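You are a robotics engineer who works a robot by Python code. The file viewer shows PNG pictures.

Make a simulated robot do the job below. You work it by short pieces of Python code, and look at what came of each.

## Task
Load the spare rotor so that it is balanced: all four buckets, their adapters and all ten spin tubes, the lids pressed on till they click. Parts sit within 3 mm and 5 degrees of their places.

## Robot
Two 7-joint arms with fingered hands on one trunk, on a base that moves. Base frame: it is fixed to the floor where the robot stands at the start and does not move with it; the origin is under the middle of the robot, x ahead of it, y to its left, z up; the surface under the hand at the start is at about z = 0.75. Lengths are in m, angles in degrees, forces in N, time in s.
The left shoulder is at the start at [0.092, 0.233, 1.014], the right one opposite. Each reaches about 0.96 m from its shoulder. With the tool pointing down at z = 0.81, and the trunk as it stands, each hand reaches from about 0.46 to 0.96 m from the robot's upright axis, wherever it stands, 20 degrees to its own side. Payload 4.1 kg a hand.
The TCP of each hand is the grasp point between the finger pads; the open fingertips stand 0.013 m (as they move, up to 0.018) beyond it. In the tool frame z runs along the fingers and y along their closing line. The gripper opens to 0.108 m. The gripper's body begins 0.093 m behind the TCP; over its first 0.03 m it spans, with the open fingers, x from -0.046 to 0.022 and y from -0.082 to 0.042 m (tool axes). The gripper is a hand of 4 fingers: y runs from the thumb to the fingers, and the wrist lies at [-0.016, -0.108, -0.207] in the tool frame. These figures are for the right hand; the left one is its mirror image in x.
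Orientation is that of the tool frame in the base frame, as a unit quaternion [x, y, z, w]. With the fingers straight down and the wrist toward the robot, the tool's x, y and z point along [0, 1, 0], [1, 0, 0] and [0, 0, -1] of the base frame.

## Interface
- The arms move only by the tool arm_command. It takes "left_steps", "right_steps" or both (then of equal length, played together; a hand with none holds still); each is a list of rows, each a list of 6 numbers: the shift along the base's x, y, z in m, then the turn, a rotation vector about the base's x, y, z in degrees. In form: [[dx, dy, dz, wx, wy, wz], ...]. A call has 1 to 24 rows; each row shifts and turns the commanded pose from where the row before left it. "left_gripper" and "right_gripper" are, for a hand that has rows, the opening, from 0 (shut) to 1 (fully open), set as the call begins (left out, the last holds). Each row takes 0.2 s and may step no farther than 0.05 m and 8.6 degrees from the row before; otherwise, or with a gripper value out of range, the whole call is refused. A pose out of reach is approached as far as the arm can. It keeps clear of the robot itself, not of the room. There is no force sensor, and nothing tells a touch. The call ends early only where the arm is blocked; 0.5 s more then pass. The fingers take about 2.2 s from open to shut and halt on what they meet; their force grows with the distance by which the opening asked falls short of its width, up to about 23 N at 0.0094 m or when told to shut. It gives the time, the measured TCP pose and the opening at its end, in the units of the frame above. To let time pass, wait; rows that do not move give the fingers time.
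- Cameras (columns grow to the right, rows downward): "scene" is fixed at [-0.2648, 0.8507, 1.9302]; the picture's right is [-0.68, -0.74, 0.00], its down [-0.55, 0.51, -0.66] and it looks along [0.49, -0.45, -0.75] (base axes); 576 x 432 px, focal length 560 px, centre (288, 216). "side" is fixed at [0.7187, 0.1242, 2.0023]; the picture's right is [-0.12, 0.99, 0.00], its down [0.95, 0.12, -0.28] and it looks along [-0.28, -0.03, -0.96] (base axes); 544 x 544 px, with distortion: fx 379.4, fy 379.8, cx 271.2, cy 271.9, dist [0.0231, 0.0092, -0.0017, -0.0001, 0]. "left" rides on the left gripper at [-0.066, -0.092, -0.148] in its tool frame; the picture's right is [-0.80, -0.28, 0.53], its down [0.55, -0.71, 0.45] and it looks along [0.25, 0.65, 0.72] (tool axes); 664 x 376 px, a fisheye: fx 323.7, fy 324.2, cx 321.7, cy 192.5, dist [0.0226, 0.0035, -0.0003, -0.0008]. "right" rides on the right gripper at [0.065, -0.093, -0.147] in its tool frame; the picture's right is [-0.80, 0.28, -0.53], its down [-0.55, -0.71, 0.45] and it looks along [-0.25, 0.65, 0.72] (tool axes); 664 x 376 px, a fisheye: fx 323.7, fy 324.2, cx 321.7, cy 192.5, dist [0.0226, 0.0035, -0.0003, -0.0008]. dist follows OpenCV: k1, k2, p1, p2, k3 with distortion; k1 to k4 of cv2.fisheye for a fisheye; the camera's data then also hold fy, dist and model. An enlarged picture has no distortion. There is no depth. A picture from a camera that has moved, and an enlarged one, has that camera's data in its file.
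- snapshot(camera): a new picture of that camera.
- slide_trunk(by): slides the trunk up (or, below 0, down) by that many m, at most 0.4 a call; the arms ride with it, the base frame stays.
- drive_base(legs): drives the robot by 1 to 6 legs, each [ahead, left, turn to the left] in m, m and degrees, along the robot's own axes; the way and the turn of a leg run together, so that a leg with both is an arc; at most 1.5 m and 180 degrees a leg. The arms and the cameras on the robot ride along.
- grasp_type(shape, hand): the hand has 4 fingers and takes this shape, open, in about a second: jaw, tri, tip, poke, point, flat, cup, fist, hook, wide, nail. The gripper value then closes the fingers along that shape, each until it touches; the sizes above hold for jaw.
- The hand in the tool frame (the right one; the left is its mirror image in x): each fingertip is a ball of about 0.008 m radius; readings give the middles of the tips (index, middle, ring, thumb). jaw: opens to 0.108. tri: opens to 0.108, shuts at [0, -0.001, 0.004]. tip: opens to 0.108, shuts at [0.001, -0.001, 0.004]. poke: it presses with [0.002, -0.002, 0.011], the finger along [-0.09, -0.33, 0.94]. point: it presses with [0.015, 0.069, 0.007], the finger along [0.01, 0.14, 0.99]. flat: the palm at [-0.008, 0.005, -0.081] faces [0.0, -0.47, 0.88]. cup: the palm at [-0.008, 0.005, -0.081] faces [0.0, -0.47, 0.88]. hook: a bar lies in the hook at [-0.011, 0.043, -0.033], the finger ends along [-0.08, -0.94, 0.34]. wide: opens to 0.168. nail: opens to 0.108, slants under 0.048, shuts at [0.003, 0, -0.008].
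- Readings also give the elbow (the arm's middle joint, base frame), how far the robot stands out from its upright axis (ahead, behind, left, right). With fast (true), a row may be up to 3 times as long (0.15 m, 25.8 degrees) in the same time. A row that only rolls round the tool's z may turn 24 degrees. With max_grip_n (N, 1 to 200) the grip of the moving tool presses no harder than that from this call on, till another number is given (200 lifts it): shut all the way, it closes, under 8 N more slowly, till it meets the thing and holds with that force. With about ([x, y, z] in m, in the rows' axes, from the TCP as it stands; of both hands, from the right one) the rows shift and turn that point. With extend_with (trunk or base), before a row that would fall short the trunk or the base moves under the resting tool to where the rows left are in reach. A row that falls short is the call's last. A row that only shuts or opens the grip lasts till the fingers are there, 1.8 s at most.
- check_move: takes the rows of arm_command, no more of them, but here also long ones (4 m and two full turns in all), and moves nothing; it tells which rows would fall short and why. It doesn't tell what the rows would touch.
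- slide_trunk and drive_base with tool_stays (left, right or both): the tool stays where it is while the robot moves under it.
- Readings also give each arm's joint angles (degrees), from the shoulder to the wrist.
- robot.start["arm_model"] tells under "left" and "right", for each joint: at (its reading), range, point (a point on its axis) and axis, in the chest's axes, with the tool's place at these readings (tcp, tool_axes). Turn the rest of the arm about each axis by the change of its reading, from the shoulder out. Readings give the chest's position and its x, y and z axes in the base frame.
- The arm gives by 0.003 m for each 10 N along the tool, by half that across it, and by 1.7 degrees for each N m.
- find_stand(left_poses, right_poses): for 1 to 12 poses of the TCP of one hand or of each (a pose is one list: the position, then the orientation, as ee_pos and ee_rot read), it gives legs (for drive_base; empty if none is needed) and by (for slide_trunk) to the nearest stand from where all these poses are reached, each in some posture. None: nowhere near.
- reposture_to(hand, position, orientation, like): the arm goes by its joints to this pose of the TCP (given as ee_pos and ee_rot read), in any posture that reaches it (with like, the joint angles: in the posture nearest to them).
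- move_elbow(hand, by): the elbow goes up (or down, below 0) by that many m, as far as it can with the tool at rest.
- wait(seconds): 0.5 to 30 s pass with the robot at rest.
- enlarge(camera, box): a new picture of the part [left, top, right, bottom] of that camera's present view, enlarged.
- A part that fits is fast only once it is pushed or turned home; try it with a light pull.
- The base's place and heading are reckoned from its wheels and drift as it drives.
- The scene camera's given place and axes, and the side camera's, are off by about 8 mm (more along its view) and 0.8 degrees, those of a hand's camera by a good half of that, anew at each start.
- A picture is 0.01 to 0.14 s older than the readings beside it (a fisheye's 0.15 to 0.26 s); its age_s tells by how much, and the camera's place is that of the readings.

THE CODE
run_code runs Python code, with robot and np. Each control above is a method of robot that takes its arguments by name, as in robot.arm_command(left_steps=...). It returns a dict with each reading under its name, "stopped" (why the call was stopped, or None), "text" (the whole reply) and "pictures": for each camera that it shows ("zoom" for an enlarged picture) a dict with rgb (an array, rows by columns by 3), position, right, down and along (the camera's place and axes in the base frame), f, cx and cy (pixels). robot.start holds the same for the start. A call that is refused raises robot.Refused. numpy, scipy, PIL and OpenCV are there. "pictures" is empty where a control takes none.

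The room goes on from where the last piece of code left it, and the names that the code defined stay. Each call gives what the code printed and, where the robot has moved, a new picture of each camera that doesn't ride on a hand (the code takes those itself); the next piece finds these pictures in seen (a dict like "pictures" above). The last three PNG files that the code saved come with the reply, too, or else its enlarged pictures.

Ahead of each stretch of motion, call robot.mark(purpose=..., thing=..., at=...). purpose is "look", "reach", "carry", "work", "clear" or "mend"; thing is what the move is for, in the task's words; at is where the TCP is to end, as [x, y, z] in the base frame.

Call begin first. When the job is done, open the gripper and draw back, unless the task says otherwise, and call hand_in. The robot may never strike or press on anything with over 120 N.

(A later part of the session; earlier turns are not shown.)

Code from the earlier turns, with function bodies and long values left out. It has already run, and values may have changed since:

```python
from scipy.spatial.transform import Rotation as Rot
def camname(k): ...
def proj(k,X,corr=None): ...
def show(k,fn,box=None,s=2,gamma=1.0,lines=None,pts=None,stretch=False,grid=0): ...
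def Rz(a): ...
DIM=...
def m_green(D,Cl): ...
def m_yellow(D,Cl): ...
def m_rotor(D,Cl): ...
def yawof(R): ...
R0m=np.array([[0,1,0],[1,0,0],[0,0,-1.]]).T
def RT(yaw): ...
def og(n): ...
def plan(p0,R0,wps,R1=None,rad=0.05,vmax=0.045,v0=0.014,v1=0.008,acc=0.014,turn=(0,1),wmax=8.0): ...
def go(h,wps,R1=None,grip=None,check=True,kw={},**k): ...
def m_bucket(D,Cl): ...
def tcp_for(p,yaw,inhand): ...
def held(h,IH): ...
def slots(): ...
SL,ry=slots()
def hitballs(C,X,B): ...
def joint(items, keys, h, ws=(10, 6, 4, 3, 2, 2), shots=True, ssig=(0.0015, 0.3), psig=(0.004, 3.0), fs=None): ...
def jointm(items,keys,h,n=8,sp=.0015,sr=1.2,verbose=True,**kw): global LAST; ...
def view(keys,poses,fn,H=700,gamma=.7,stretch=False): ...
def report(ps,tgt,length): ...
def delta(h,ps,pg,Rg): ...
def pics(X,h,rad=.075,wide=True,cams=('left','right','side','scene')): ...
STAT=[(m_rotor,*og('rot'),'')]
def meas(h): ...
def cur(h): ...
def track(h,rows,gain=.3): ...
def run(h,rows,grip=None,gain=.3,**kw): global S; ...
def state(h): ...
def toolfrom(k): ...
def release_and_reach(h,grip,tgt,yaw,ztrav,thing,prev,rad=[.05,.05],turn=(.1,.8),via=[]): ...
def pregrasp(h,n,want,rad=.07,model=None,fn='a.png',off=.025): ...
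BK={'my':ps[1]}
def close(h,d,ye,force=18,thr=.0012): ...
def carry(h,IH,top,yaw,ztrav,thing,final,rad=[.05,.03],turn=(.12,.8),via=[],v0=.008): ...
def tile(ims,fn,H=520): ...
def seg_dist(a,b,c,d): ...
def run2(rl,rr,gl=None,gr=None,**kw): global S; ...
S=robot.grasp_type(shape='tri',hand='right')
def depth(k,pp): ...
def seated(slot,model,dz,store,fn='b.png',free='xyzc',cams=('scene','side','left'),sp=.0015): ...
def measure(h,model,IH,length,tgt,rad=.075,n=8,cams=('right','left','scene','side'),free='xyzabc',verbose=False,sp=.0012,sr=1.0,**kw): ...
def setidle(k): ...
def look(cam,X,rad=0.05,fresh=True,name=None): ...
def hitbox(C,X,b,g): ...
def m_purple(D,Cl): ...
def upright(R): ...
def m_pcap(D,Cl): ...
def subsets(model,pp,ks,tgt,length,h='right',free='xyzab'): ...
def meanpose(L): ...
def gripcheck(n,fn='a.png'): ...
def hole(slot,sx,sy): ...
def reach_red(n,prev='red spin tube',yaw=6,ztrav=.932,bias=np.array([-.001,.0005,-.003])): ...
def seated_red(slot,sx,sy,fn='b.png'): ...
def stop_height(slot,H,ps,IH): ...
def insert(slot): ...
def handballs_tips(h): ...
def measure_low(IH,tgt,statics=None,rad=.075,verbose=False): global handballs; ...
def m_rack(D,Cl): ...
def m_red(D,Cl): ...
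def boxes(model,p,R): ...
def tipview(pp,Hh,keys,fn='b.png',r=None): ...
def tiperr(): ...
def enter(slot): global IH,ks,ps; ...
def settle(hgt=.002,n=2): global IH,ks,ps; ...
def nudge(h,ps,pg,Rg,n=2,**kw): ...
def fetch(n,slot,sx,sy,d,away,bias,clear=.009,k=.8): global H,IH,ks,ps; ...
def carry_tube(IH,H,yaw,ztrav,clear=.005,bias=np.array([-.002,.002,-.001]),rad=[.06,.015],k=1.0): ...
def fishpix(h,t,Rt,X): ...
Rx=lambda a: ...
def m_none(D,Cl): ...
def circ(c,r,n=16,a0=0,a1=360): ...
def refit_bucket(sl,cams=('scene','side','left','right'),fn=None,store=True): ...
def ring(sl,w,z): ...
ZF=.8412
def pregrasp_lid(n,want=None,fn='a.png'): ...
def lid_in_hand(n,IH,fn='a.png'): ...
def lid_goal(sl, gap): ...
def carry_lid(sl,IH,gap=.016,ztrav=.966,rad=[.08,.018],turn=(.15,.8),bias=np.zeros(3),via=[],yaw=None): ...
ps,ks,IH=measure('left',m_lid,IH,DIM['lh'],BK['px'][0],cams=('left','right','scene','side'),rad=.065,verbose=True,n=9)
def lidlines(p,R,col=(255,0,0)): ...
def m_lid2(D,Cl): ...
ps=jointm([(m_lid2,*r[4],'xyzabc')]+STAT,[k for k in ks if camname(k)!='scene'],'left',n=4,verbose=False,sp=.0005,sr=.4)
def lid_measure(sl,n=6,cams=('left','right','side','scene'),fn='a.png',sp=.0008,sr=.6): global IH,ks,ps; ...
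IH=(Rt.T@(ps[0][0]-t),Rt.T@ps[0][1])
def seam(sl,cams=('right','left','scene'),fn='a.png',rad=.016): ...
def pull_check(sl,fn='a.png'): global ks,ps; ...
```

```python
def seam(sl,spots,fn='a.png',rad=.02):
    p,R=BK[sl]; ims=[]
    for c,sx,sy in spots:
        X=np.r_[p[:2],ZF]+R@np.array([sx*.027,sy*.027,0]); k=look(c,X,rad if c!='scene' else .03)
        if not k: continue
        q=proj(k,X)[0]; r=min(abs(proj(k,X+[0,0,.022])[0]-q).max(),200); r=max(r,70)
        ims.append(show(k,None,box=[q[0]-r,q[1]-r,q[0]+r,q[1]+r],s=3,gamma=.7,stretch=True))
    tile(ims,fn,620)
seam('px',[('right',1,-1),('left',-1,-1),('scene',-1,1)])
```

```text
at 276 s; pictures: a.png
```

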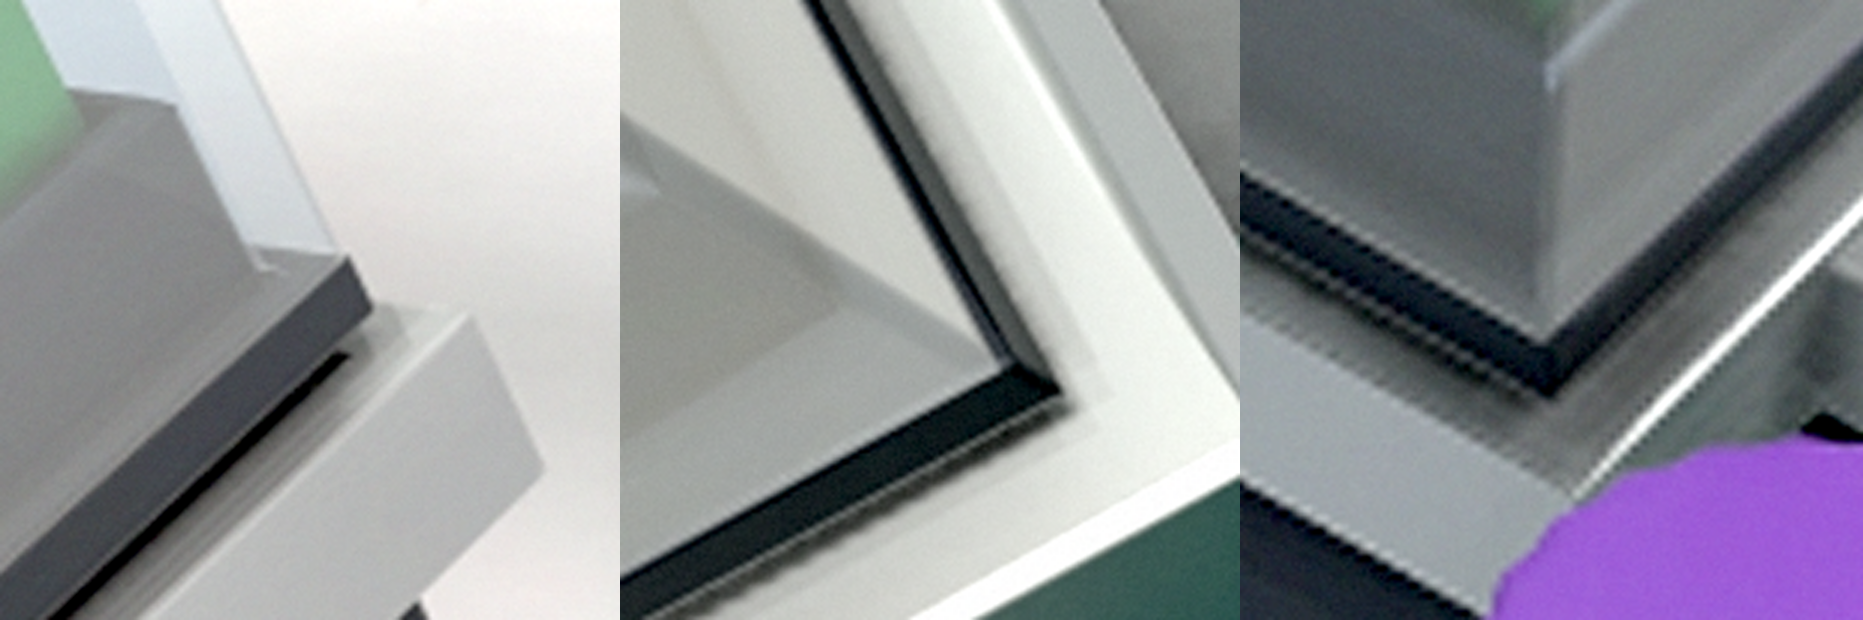

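```python
WL=np.array([.002,-.001,-.0095])
def lidpose(n):
    p,R=og(n); return np.array([p[0],p[1],(.7546+(.008 if n=='L2' else 0))+DIM['lh']]),R
def refit_lid(n,cams=('scene','side')):
    p,R=lidpose(n); kk=[look(c,p-[0,0,.027],.06) for c in cams]; kk=[k for k in kk if k]
    Q=jointm([(m_lid2,p,R,'xyc')],kk,None,n=6,verbose=True,sp=.001); print(n,((Q[0][0]-p)*1000).round(1),yawof(Q[0][1]),yawof(R)); view(kk,Q,'c.png',500,stretch=True); return Q[0]
print(og('L2'))
p,R=lidpose('L2'); yw=yawof(R)%90; tgt=tcp_for(p,yw,WL); t,Rt=cur('left')
t1=t-[0,0,.0032]
rows=plan(t1,Rt,[np.r_[t1[:2],.945],np.r_[tgt[:2],.945],tgt],RT(yw),rad=[.03,.06],turn=(.15,.8),v0=.012,v1=.004)
print(len(rows),yw,robot.check_move(left_steps=[[0,0,-.0032,0,0,0]]+rows)['text'])
```

```text
(array([0.2899, 0.2576, 0.8168]), array([[ 0.7467,  0.6652,  0.    ],
       [-0.6652,  0.7467, -0.    ],
       [-0.    ,  0.    ,  1.    ]]))
12 48.3050924909045 every row is in reach
left fingertips at the last pose, as now bent (base frame): [[0.321, 0.274, 0.803], [0.308, 0.288, 0.804], [0.27, 0.272, 0.879], [0.265, 0.232, 0.805]]
at 276 s; pictures: scene, side
```

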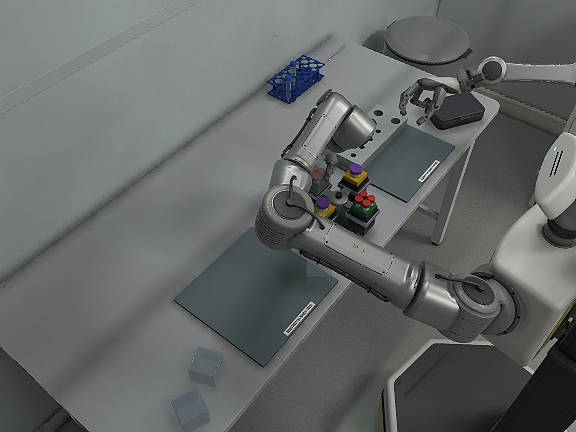

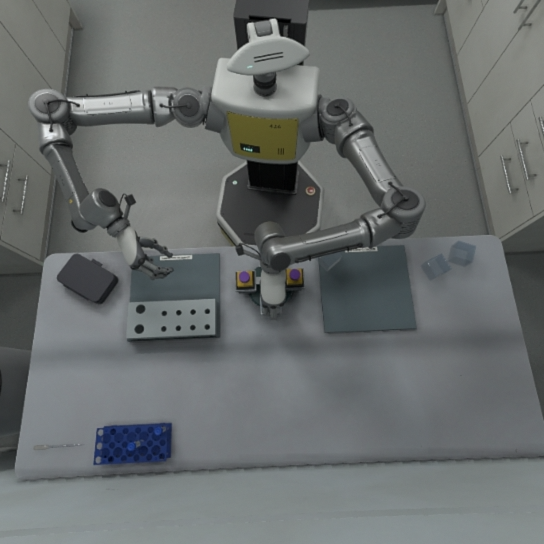

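```python
def pregrasp_lid(n,want=None,fn='a.png'):
    want=WL if want is None else want
    p,R=lidpose(n); k=look('left',p-[0,0,.025],.06)
    ps=jointm([(m_lid2,p,R,'xyc')],[k],'left',n=9,shots=False,verbose=False,psig=(.003,1.))
    t,Rt=toolfrom(k); e=Rt.T@(ps[0][0]-t)
    ye=(yawof(ps[0][1])-yawof(Rt@R0m.T)+45)%90-45
    print('seen-model',((ps[0][0]-p)*1000).round(1),'in tool',(e*1000).round(1),'yaw err %.1f'%ye)
    if fn: view([k],ps,fn,800,gamma=1.5)
    Rl=ps[0][1]; Rl=Rl@Rz(90*round((yawof(Rt@R0m.T)-yawof(Rl))/90))
    return Rt@(e-want),ye,(e,Rt.T@Rl)
def set_down(dz):
    robot.mark(purpose='carry',thing='lid',at=[*map(float,cur('left')[0]-[0,0,dz])])
    run('left',[[0,0,-dz*.6,0,0,0],[0,0,-dz*.4,0,0,0]],gain=0); state('left')
def next_lid(n,yw,ztrav=.945,rad=[.03,.06],turn=(.15,.8),via=[]):
    p,R=lidpose(n); tgt=tcp_for(p,yw,WL); t,_=cur('left')
    robot.mark(purpose='clear',thing='lid',at=[float(t[0]),float(t[1]),float(ztrav)])
    run('left',[[0]*6],.74)
    robot.mark(purpose='reach',thing='lid',at=[*map(float,tgt)])
    go('left',[np.r_[t[:2],ztrav]]+via+[np.r_[tgt[:2],ztrav],tgt],yw,rad=rad,turn=turn,v0=.012,v1=.004)
    return pregrasp_lid(n)
LD={}
def seated_lid(sl,cams=('right','scene','side'),fn='b.png'):
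    kr=[look(c,SL[sl]+[0,0,.025],.065) for c in cams]; kr=[k for k in kr if k]
    ii=[j for j,s in enumerate(STAT) if s[0] is not m_rotor and s[0] is not m_lid2 and np.linalg.norm(s[1][:2]-BK[sl][0][:2])<.03]
    rest=[s for j,s in enumerate(STAT) if j not in ii and not(s[0] is m_lid2 and np.linalg.norm(s[1][:2]-BK[sl][0][:2])<.03)]
    Q=jointm([(m_lid2,lid_goal(sl,ZF+.0005-.856),Rz(yawof(BK[sl][1])),'xyzabc')]+[(STAT[j][0],STAT[j][1],STAT[j][2],'xyc' if STAT[j][0] in(m_bucket,m_green,m_yellow) else 'xyz') for j in ii]+rest,kr,None,n=4,verbose=False,sp=.0006,sr=.3)
    report(Q[0],np.r_[SL[sl][:2],ZF],DIM['lh'])
    for j,q in zip(ii,Q[1:]): print('  ',STAT[j][0].__name__,((q[0]-STAT[j][1])*1000).round(1))
    if fn: view(kr,Q,fn,620)
    LD[sl]=Q[0]; return ii,Q
set_down(.0036)
d,ye,IH=next_lid('L2',yw); print(d,ye)
ii,Q=seated_lid('px')
```

```text
t 277.3 left [0.4827 0.0865 0.8908] err [ 0.6 -0.6  0.7] rpy [ 2.31 -0.61  9.89] open 0.0504 q [97, 50, -75, 98, -112, 86, -102] elbow [0.2641, 0.3955, 1.1157]
t 282.0 left [0.2927 0.2558 0.8077] err [ 0.6 -1.2 -0.9] rpy [ 0.15 -0.07 48.31] open 0.0807 q [92, 71, -84, 135, -110, 102, -50] elbow [0.1824, 0.5032, 1.1133]
seen-model [0.2 0.3 0. ] in tool [  1.6  -1.3 -10. ] yaw err 0.6
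[ 0.0001 -0.0005  0.0005] 0.6188795404275425
top-target [ 1.  -0.8 55.9] bottom-target [0.7 0.3 0.4] rpy [1.14 0.2  9.33]
   m_bucket [0.3 0.4 0. ]
   m_green [0.2 0.5 0. ]
   m_cap [-0.1  0.6 -0.1]
   m_cap [ 0.9  0.4 -0.2]
   m_cap [ 0.2  0.3 -0.1]
   m_cap [ 0.3  0.2 -0.3]
at 282 s; pictures: scene, side, a.png, b.png
```

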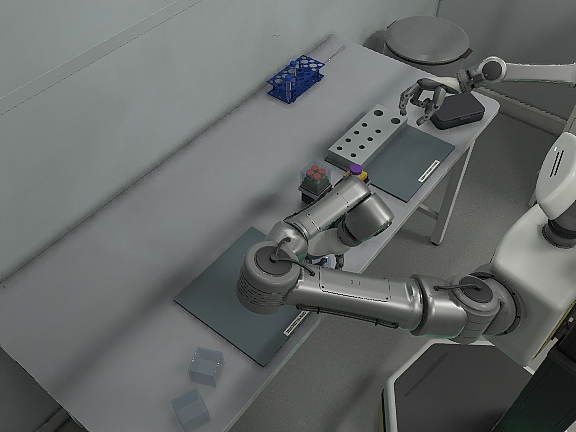

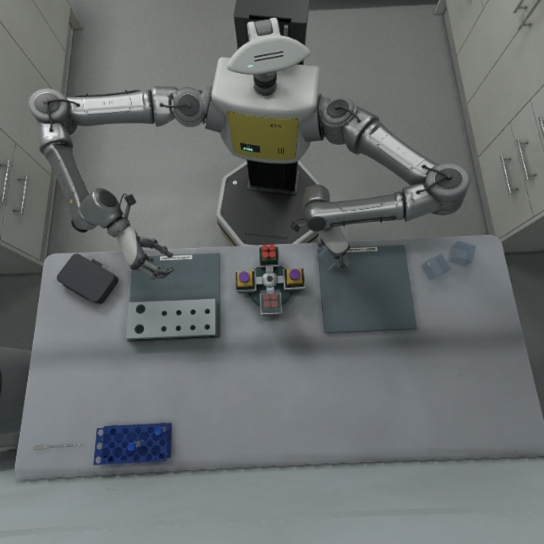

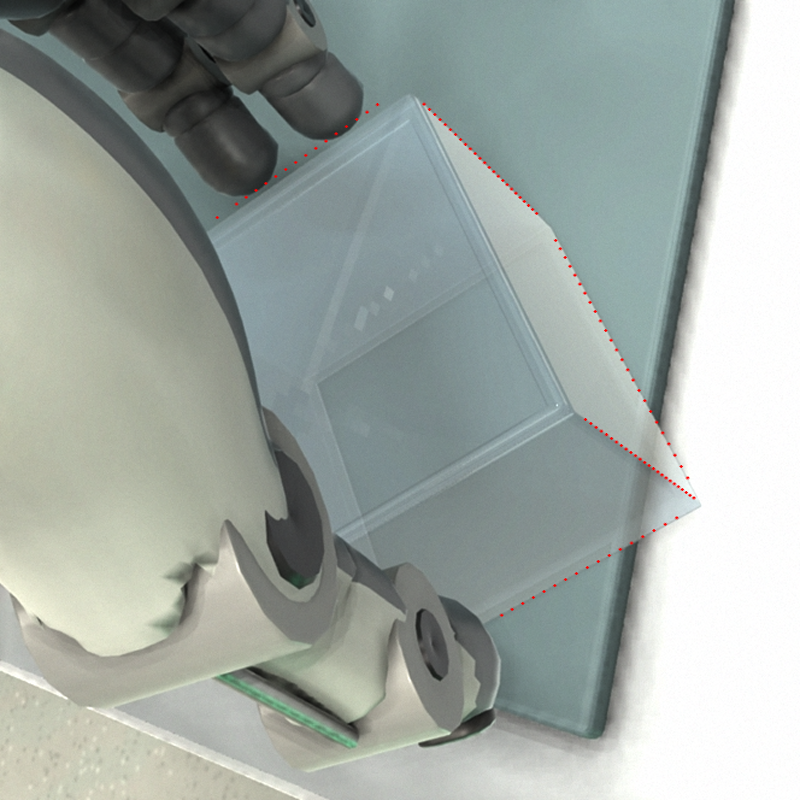

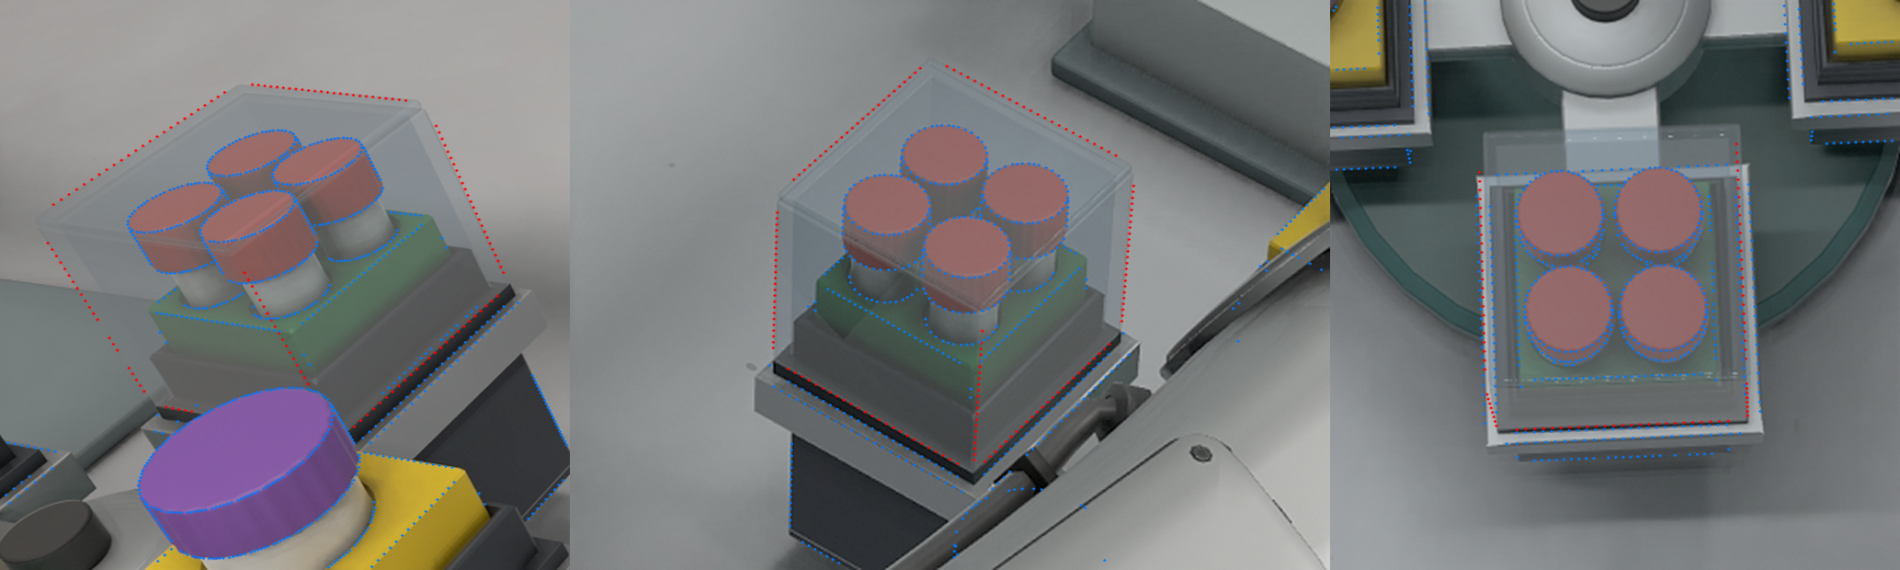

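```python
for j,q in zip(ii,Q[1:]): STAT[j]=(STAT[j][0],q[0],q[1],'')
seam('px',[('right',1,-1),('scene',1,1),('scene',-1,1),('scene',-1,-1)],'c.png')
robot.mark(purpose='reach',thing='lid',at=[*map(float,cur('left')[0])])
close('left',d*0,0,force=20); print(S['left_fingertips'])
def lid_in_hand(n,IH,fn='a.png'):
    ph,Rh=held('left',IH); k=look('left',ph-[0,0,.025],.06)
    t,Rt=toolfrom(k); p=t+Rt@IH[0]; p[2]=lidpose(n)[0][2]
    ps=jointm([(m_lid2,p,Rz(yawof(Rt@IH[1])),'xyc')],[k],'left',n=9,shots=False,verbose=False,psig=(.003,1.5),sp=.002)
    e=Rt.T@(ps[0][0]-t); Rl=Rt.T@ps[0][1]
    print('in tool',(e*1000).round(1),Rot.from_matrix(R0m@Rl).as_euler('xyz',degrees=True).round(2))
    if fn: view([k],ps,fn,800,gamma=1.5)
    return e,Rl
IH=lid_in_hand('L2',IH)
```

```text
t 283.5 left [0.2927 0.2558 0.8078] err [ 0.4 -0.9 -0.5] rpy [ 0.15 -0.07 48.31] open 0.0566 q [92, 71, -84, 135, -110, 102, -50] elbow [0.1824, 0.5032, 1.1133]
[[-0.0086, 0.0355, 0.004], [0.0093, 0.0356, 0.0037], [0.0272, -0.0078, -0.0592], [0.0044, -0.0367, 0.0037]]
in tool [ 1.5 -1.7 -9.9] [-0.22  0.13  0.33]
at 284 s; pictures: scene, side, c.png, a.png
```

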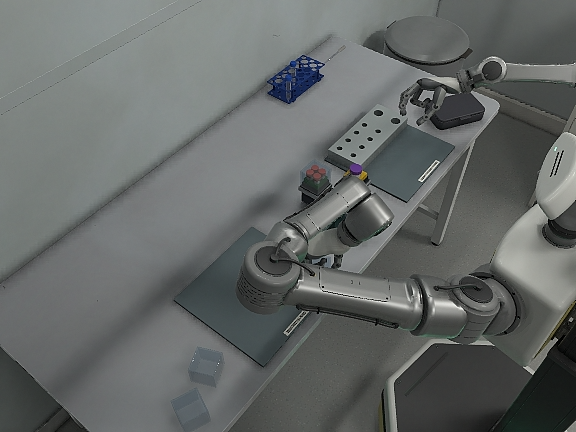

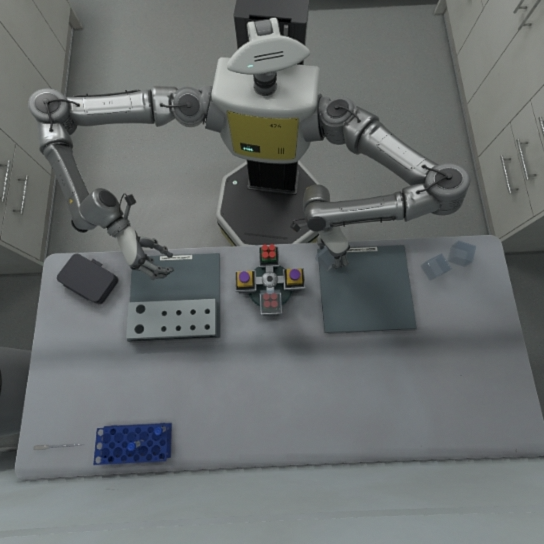

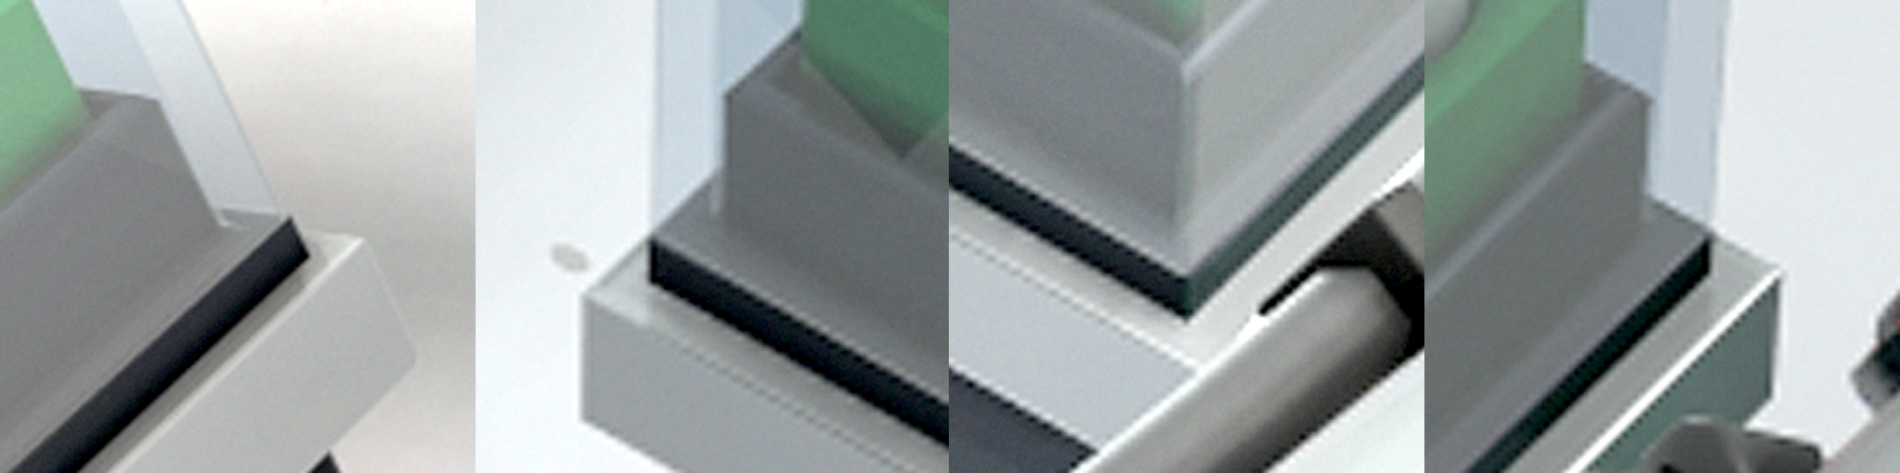

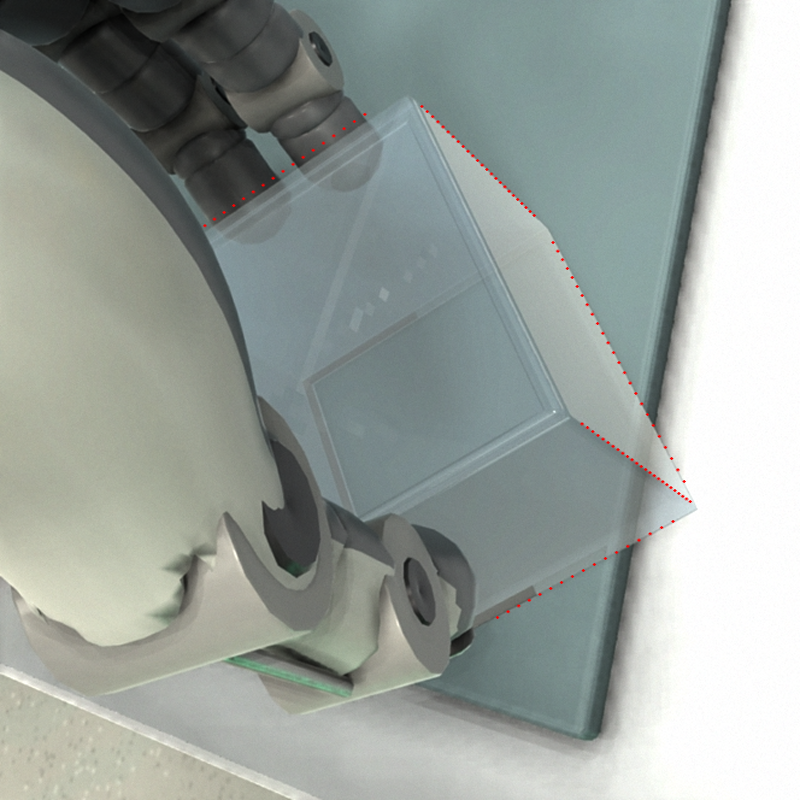

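```python
def lid_free(IH,fn=None):
    ph,Rh=held('left',IH); k=look('left',ph-[0,0,.025],.06); t,Rt=toolfrom(k)
    Q=jointm([(m_lid2,t+Rt@IH[0],Rt@IH[1],'xyzc')],[k],'left',n=9,shots=False,verbose=False,psig=(.003,1.),sp=.0015)
    e=Rt.T@(Q[0][0]-t); Rl=Rt.T@Q[0][1]
    print('in tool',(e*1000).round(1),Rot.from_matrix(R0m@Rl).as_euler('xyz',degrees=True).round(2))
    if fn: view([k],Q,fn,700,gamma=1.5)
    return e,Rl
IH2=lid_free(IH,'c.png')
IH=(np.array([.0008,-.0014,-.0075]) if np.linalg.norm(IH2[0]-[.0008,-.0014,-.0075])>.003 else IH2[0],IH[1]); print(IH[0])
carry_lid('my',IH,gap=.016,ztrav=.968,rad=[.05,.018],turn=(.2,.8),bias=np.array([.001,0,0]))
lid_measure('my',n=9,sp=.0012,sr=1.)
```

```text
in tool [ 1.9 -0.7 -7.3] [-0.22  0.13  0.15]
[ 0.0019 -0.0007 -0.0073]
t 286.8 left [ 0.4191 -0.002   0.9191] err [-0.3  0.5 -1. ] rpy [ 0.22 -0.26  9.08] open 0.0515 q [108, 42, -80, 101, -104, 87, -89] elbow [0.2709, 0.3248, 1.1676]
top-target [ 1.2  0.8 86.5] bottom-target [ 1.3  1.8 31. ] rpy [ 0.92 -0.24  9.43]
  in hand [ 1.6  0.5 -6.9] true-cmd [-0.9  0.8  1. ]
  yaw err -0.18 open 0.0515
at 287 s; pictures: scene, side, c.png, a.png, b.png
```

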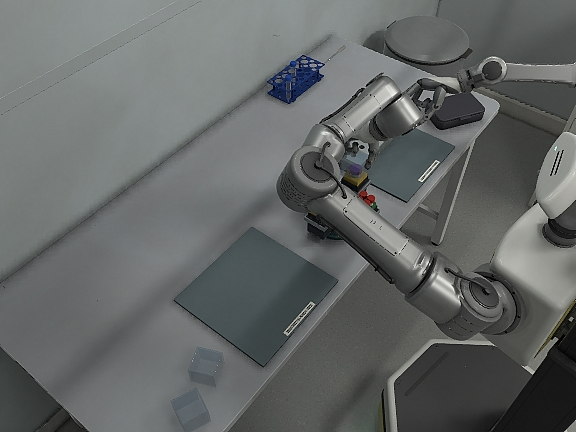

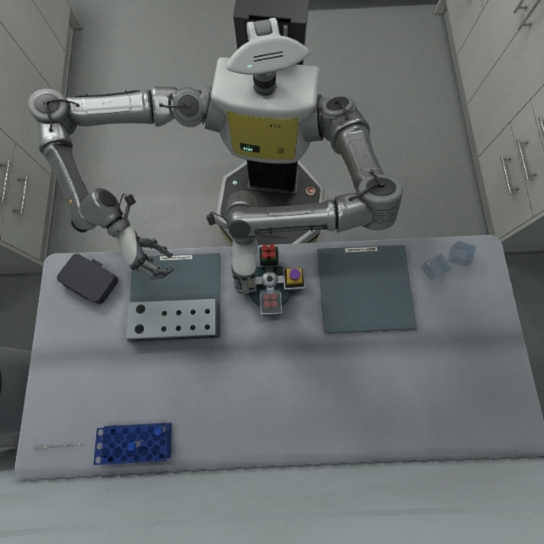

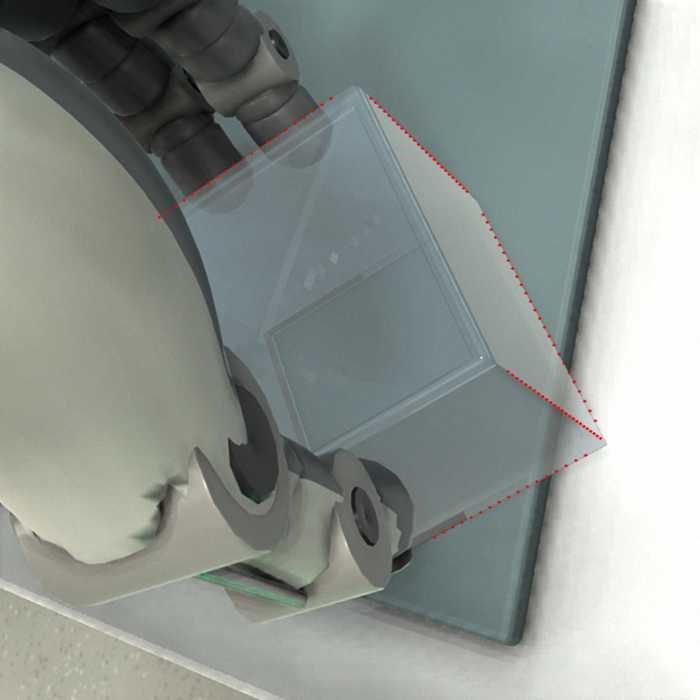

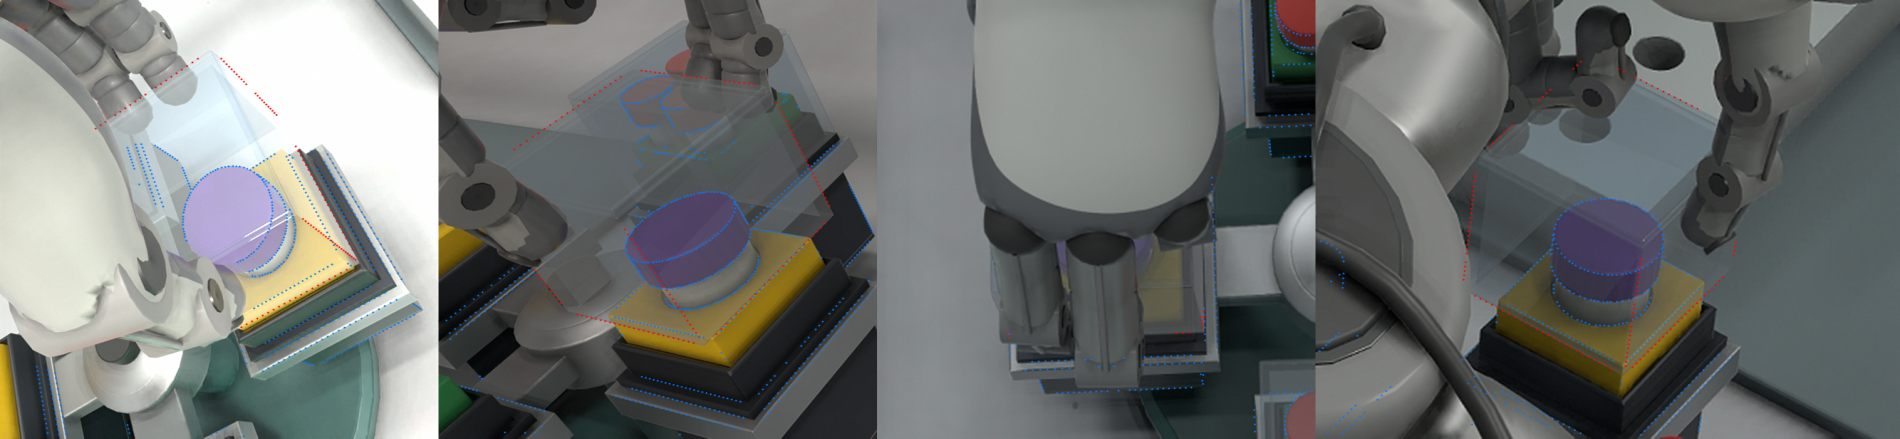

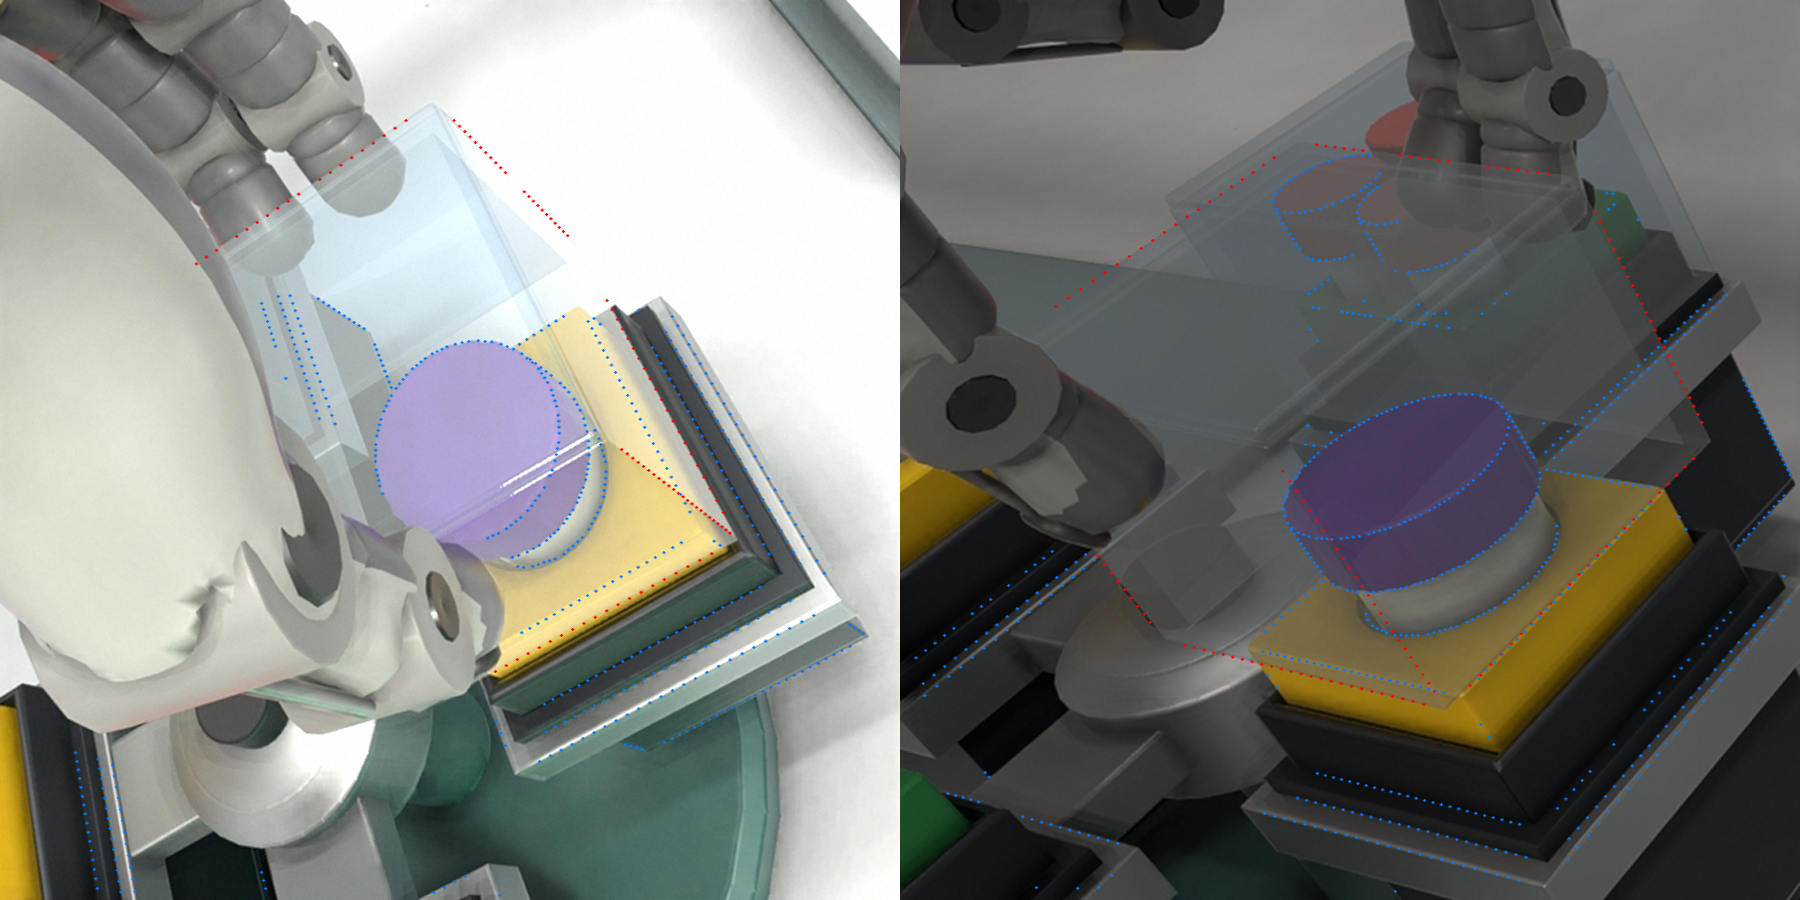

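```python
def lid_settle(sl,gap=.0015,rb=.45):
    # aim the lower edge; the fit reads about rb degrees of roll on a lid that is level
    Rg=Rx(rb)@Rz(yawof(BK[sl][1])); b=lid_goal(sl,gap)-[0,0,DIM['lh']]
    nudge('left',ps[0],b+Rg[:,2]*DIM['lh'],Rg); state('left')
    lid_measure(sl,fn=None)
lid_settle('my')
```

```text
asked [ -1.2  -1.3 -14.7] [-0.5   0.08  0.18]
t 288.1 left [ 0.4186 -0.0032  0.9055] err [0.5 0.5 0.4] rpy [-0.13  0.34  9.65] open 0.0509 q [107, 42, -80, 101, -105, 87, -88] elbow [0.2762, 0.3252, 1.1665]
top-target [-0.7  0.  71.1] bottom-target [-1.4 -0.4 15.6] rpy [-0.29  0.74  9.55]
  in hand [ 1.4  0.6 -7. ] true-cmd [-2.   1.3  0.1]
  yaw err -0.07 open 0.0509
at 288 s; pictures: scene, side, b.png
```

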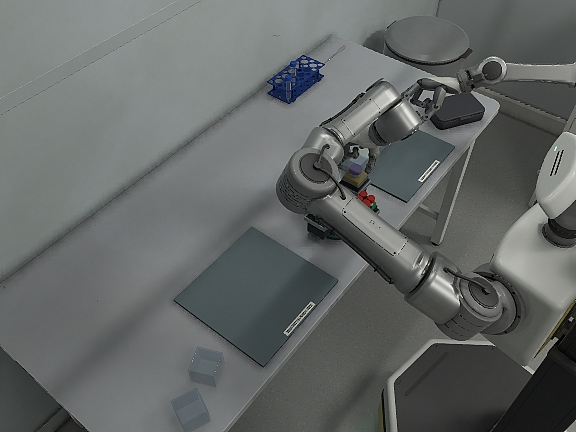

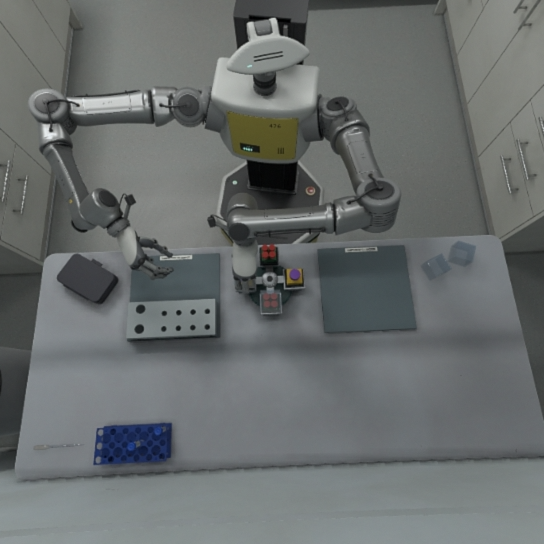

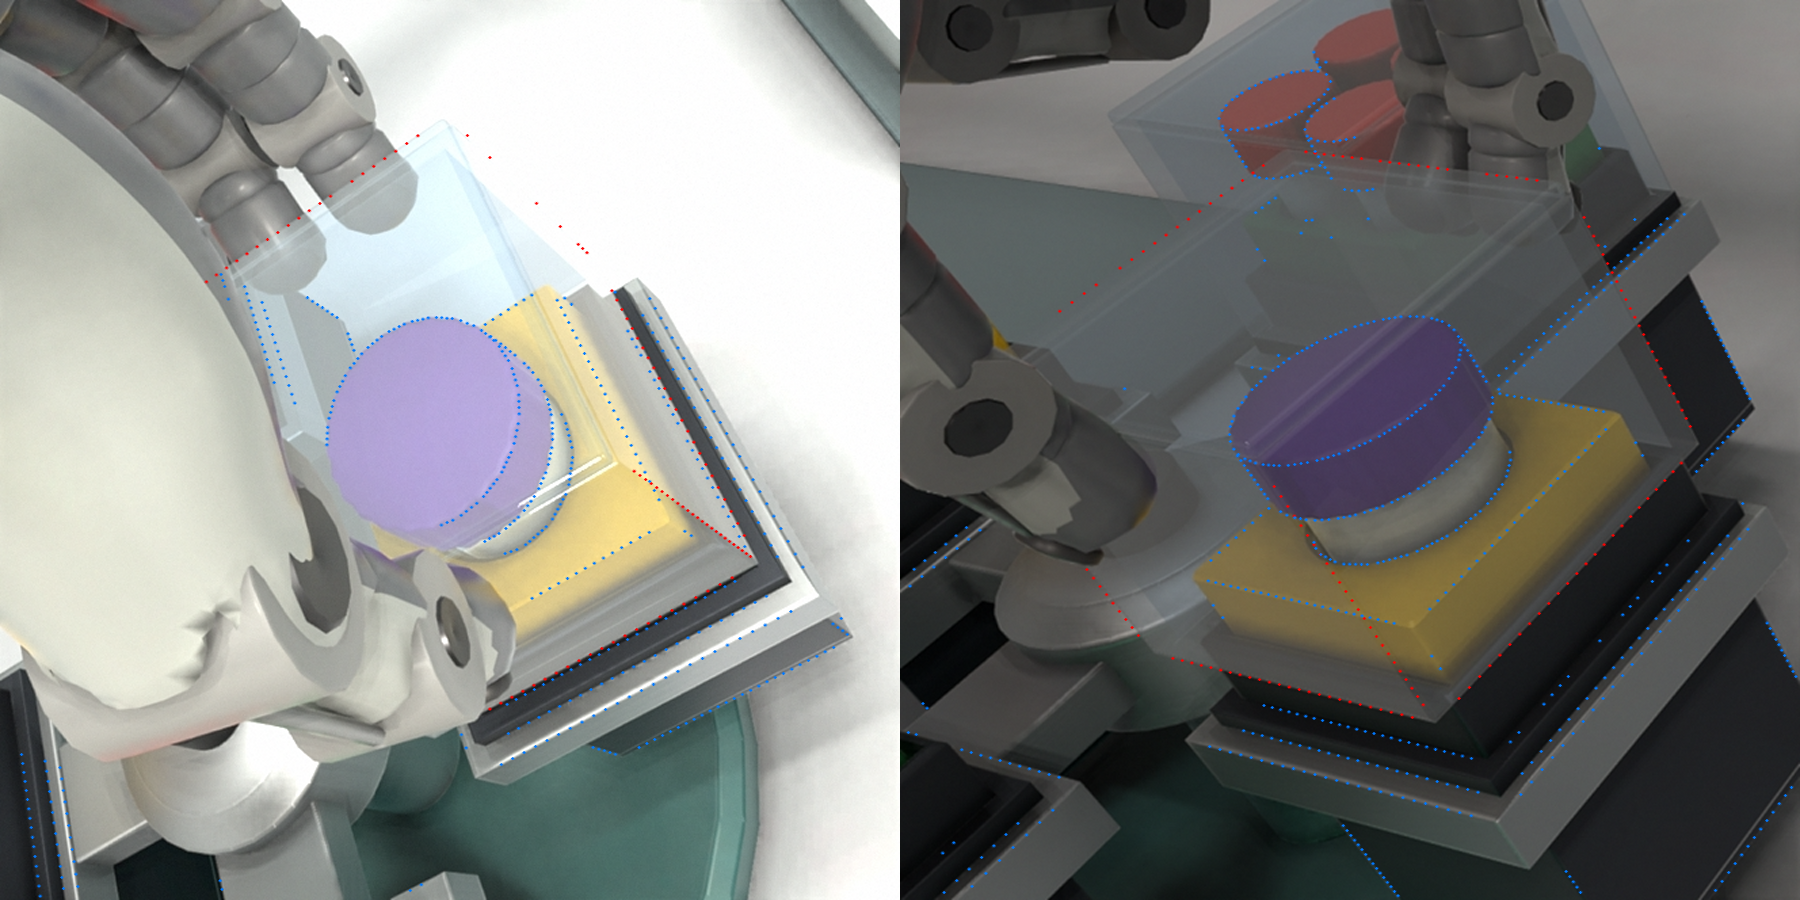

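```python
def lid_press(sl,rb=.3,over=.0068):
    global IH
    Rg=Rx(rb)@Rz(yawof(BK[sl][1])); b=np.r_[BK[sl][0][:2],ZF+.0005]
    d,w=delta('left',ps[0],b+Rg[:,2]*DIM['lh'],Rg); print('asked',(d*1000).round(1),w.round(2))
    robot.mark(purpose='work',thing='lid',at=[*map(float,cur('left')[0]+d)])
    gap=-d[2]-.0143; z1=gap+.0055; k=.8
    run('left',[[float(k*d[0]),float(k*d[1]),float(-max(gap-.001,0)*.6),*map(float,w*k)]]+[[0,0,float(-(z1-max(gap-.001,0)*.6)*f),0,0,0] for f in(.25,.4,.35)],gain=0); state('left')
    if track.e[2]>.003: raise RuntimeError('caught on the rim?')
    z2=-d[2]-z1+over
    run('left',[[0,0,float(-z2*f),0,0,0] for f in(.2,.25,.2,.16,.12,.065,.005)],gain=0); state('left')
    lid_measure(sl,sp=.0015,fn=None)
lid_press('my')
seam('my',[('right',1,-1),('right',-1,-1),('left',-1,-1),('scene',-1,1)],'c.png')
```

```text
asked [  0.8  -0.2 -15.1] [ 0.71 -0.68  0.06]
t 289.4 left [ 0.4189 -0.0046  0.8983] err [-0.  -0.9 -0.7] rpy [ 0.37 -0.44  9.57] open 0.0505 q [107, 41, -81, 102, -106, 87, -87] elbow [0.2728, 0.3219, 1.1664]
  !! reading minus command [-0.7  1.1  5.5] [-0.1  0.1  0. ]
t 291.3 left [ 0.4182 -0.0026  0.8889] err [-0.7  1.1  5.5] rpy [ 0.21 -0.42  9.57] open 0.0507 q [106, 41, -81, 102, -107, 86, -86] elbow [0.2761, 0.3214, 1.1583]
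top-target [ 0.2 -0.1 56.2] bottom-target [-0.1  0.2  0.7] rpy [0.41 0.18 9.65]
  in hand [ 1.5  0.4 -8.1] true-cmd [-1.4  1.4  5.9]
  yaw err 0.03 open 0.0507
at 291 s; pictures: scene, side, b.png, c.png
```

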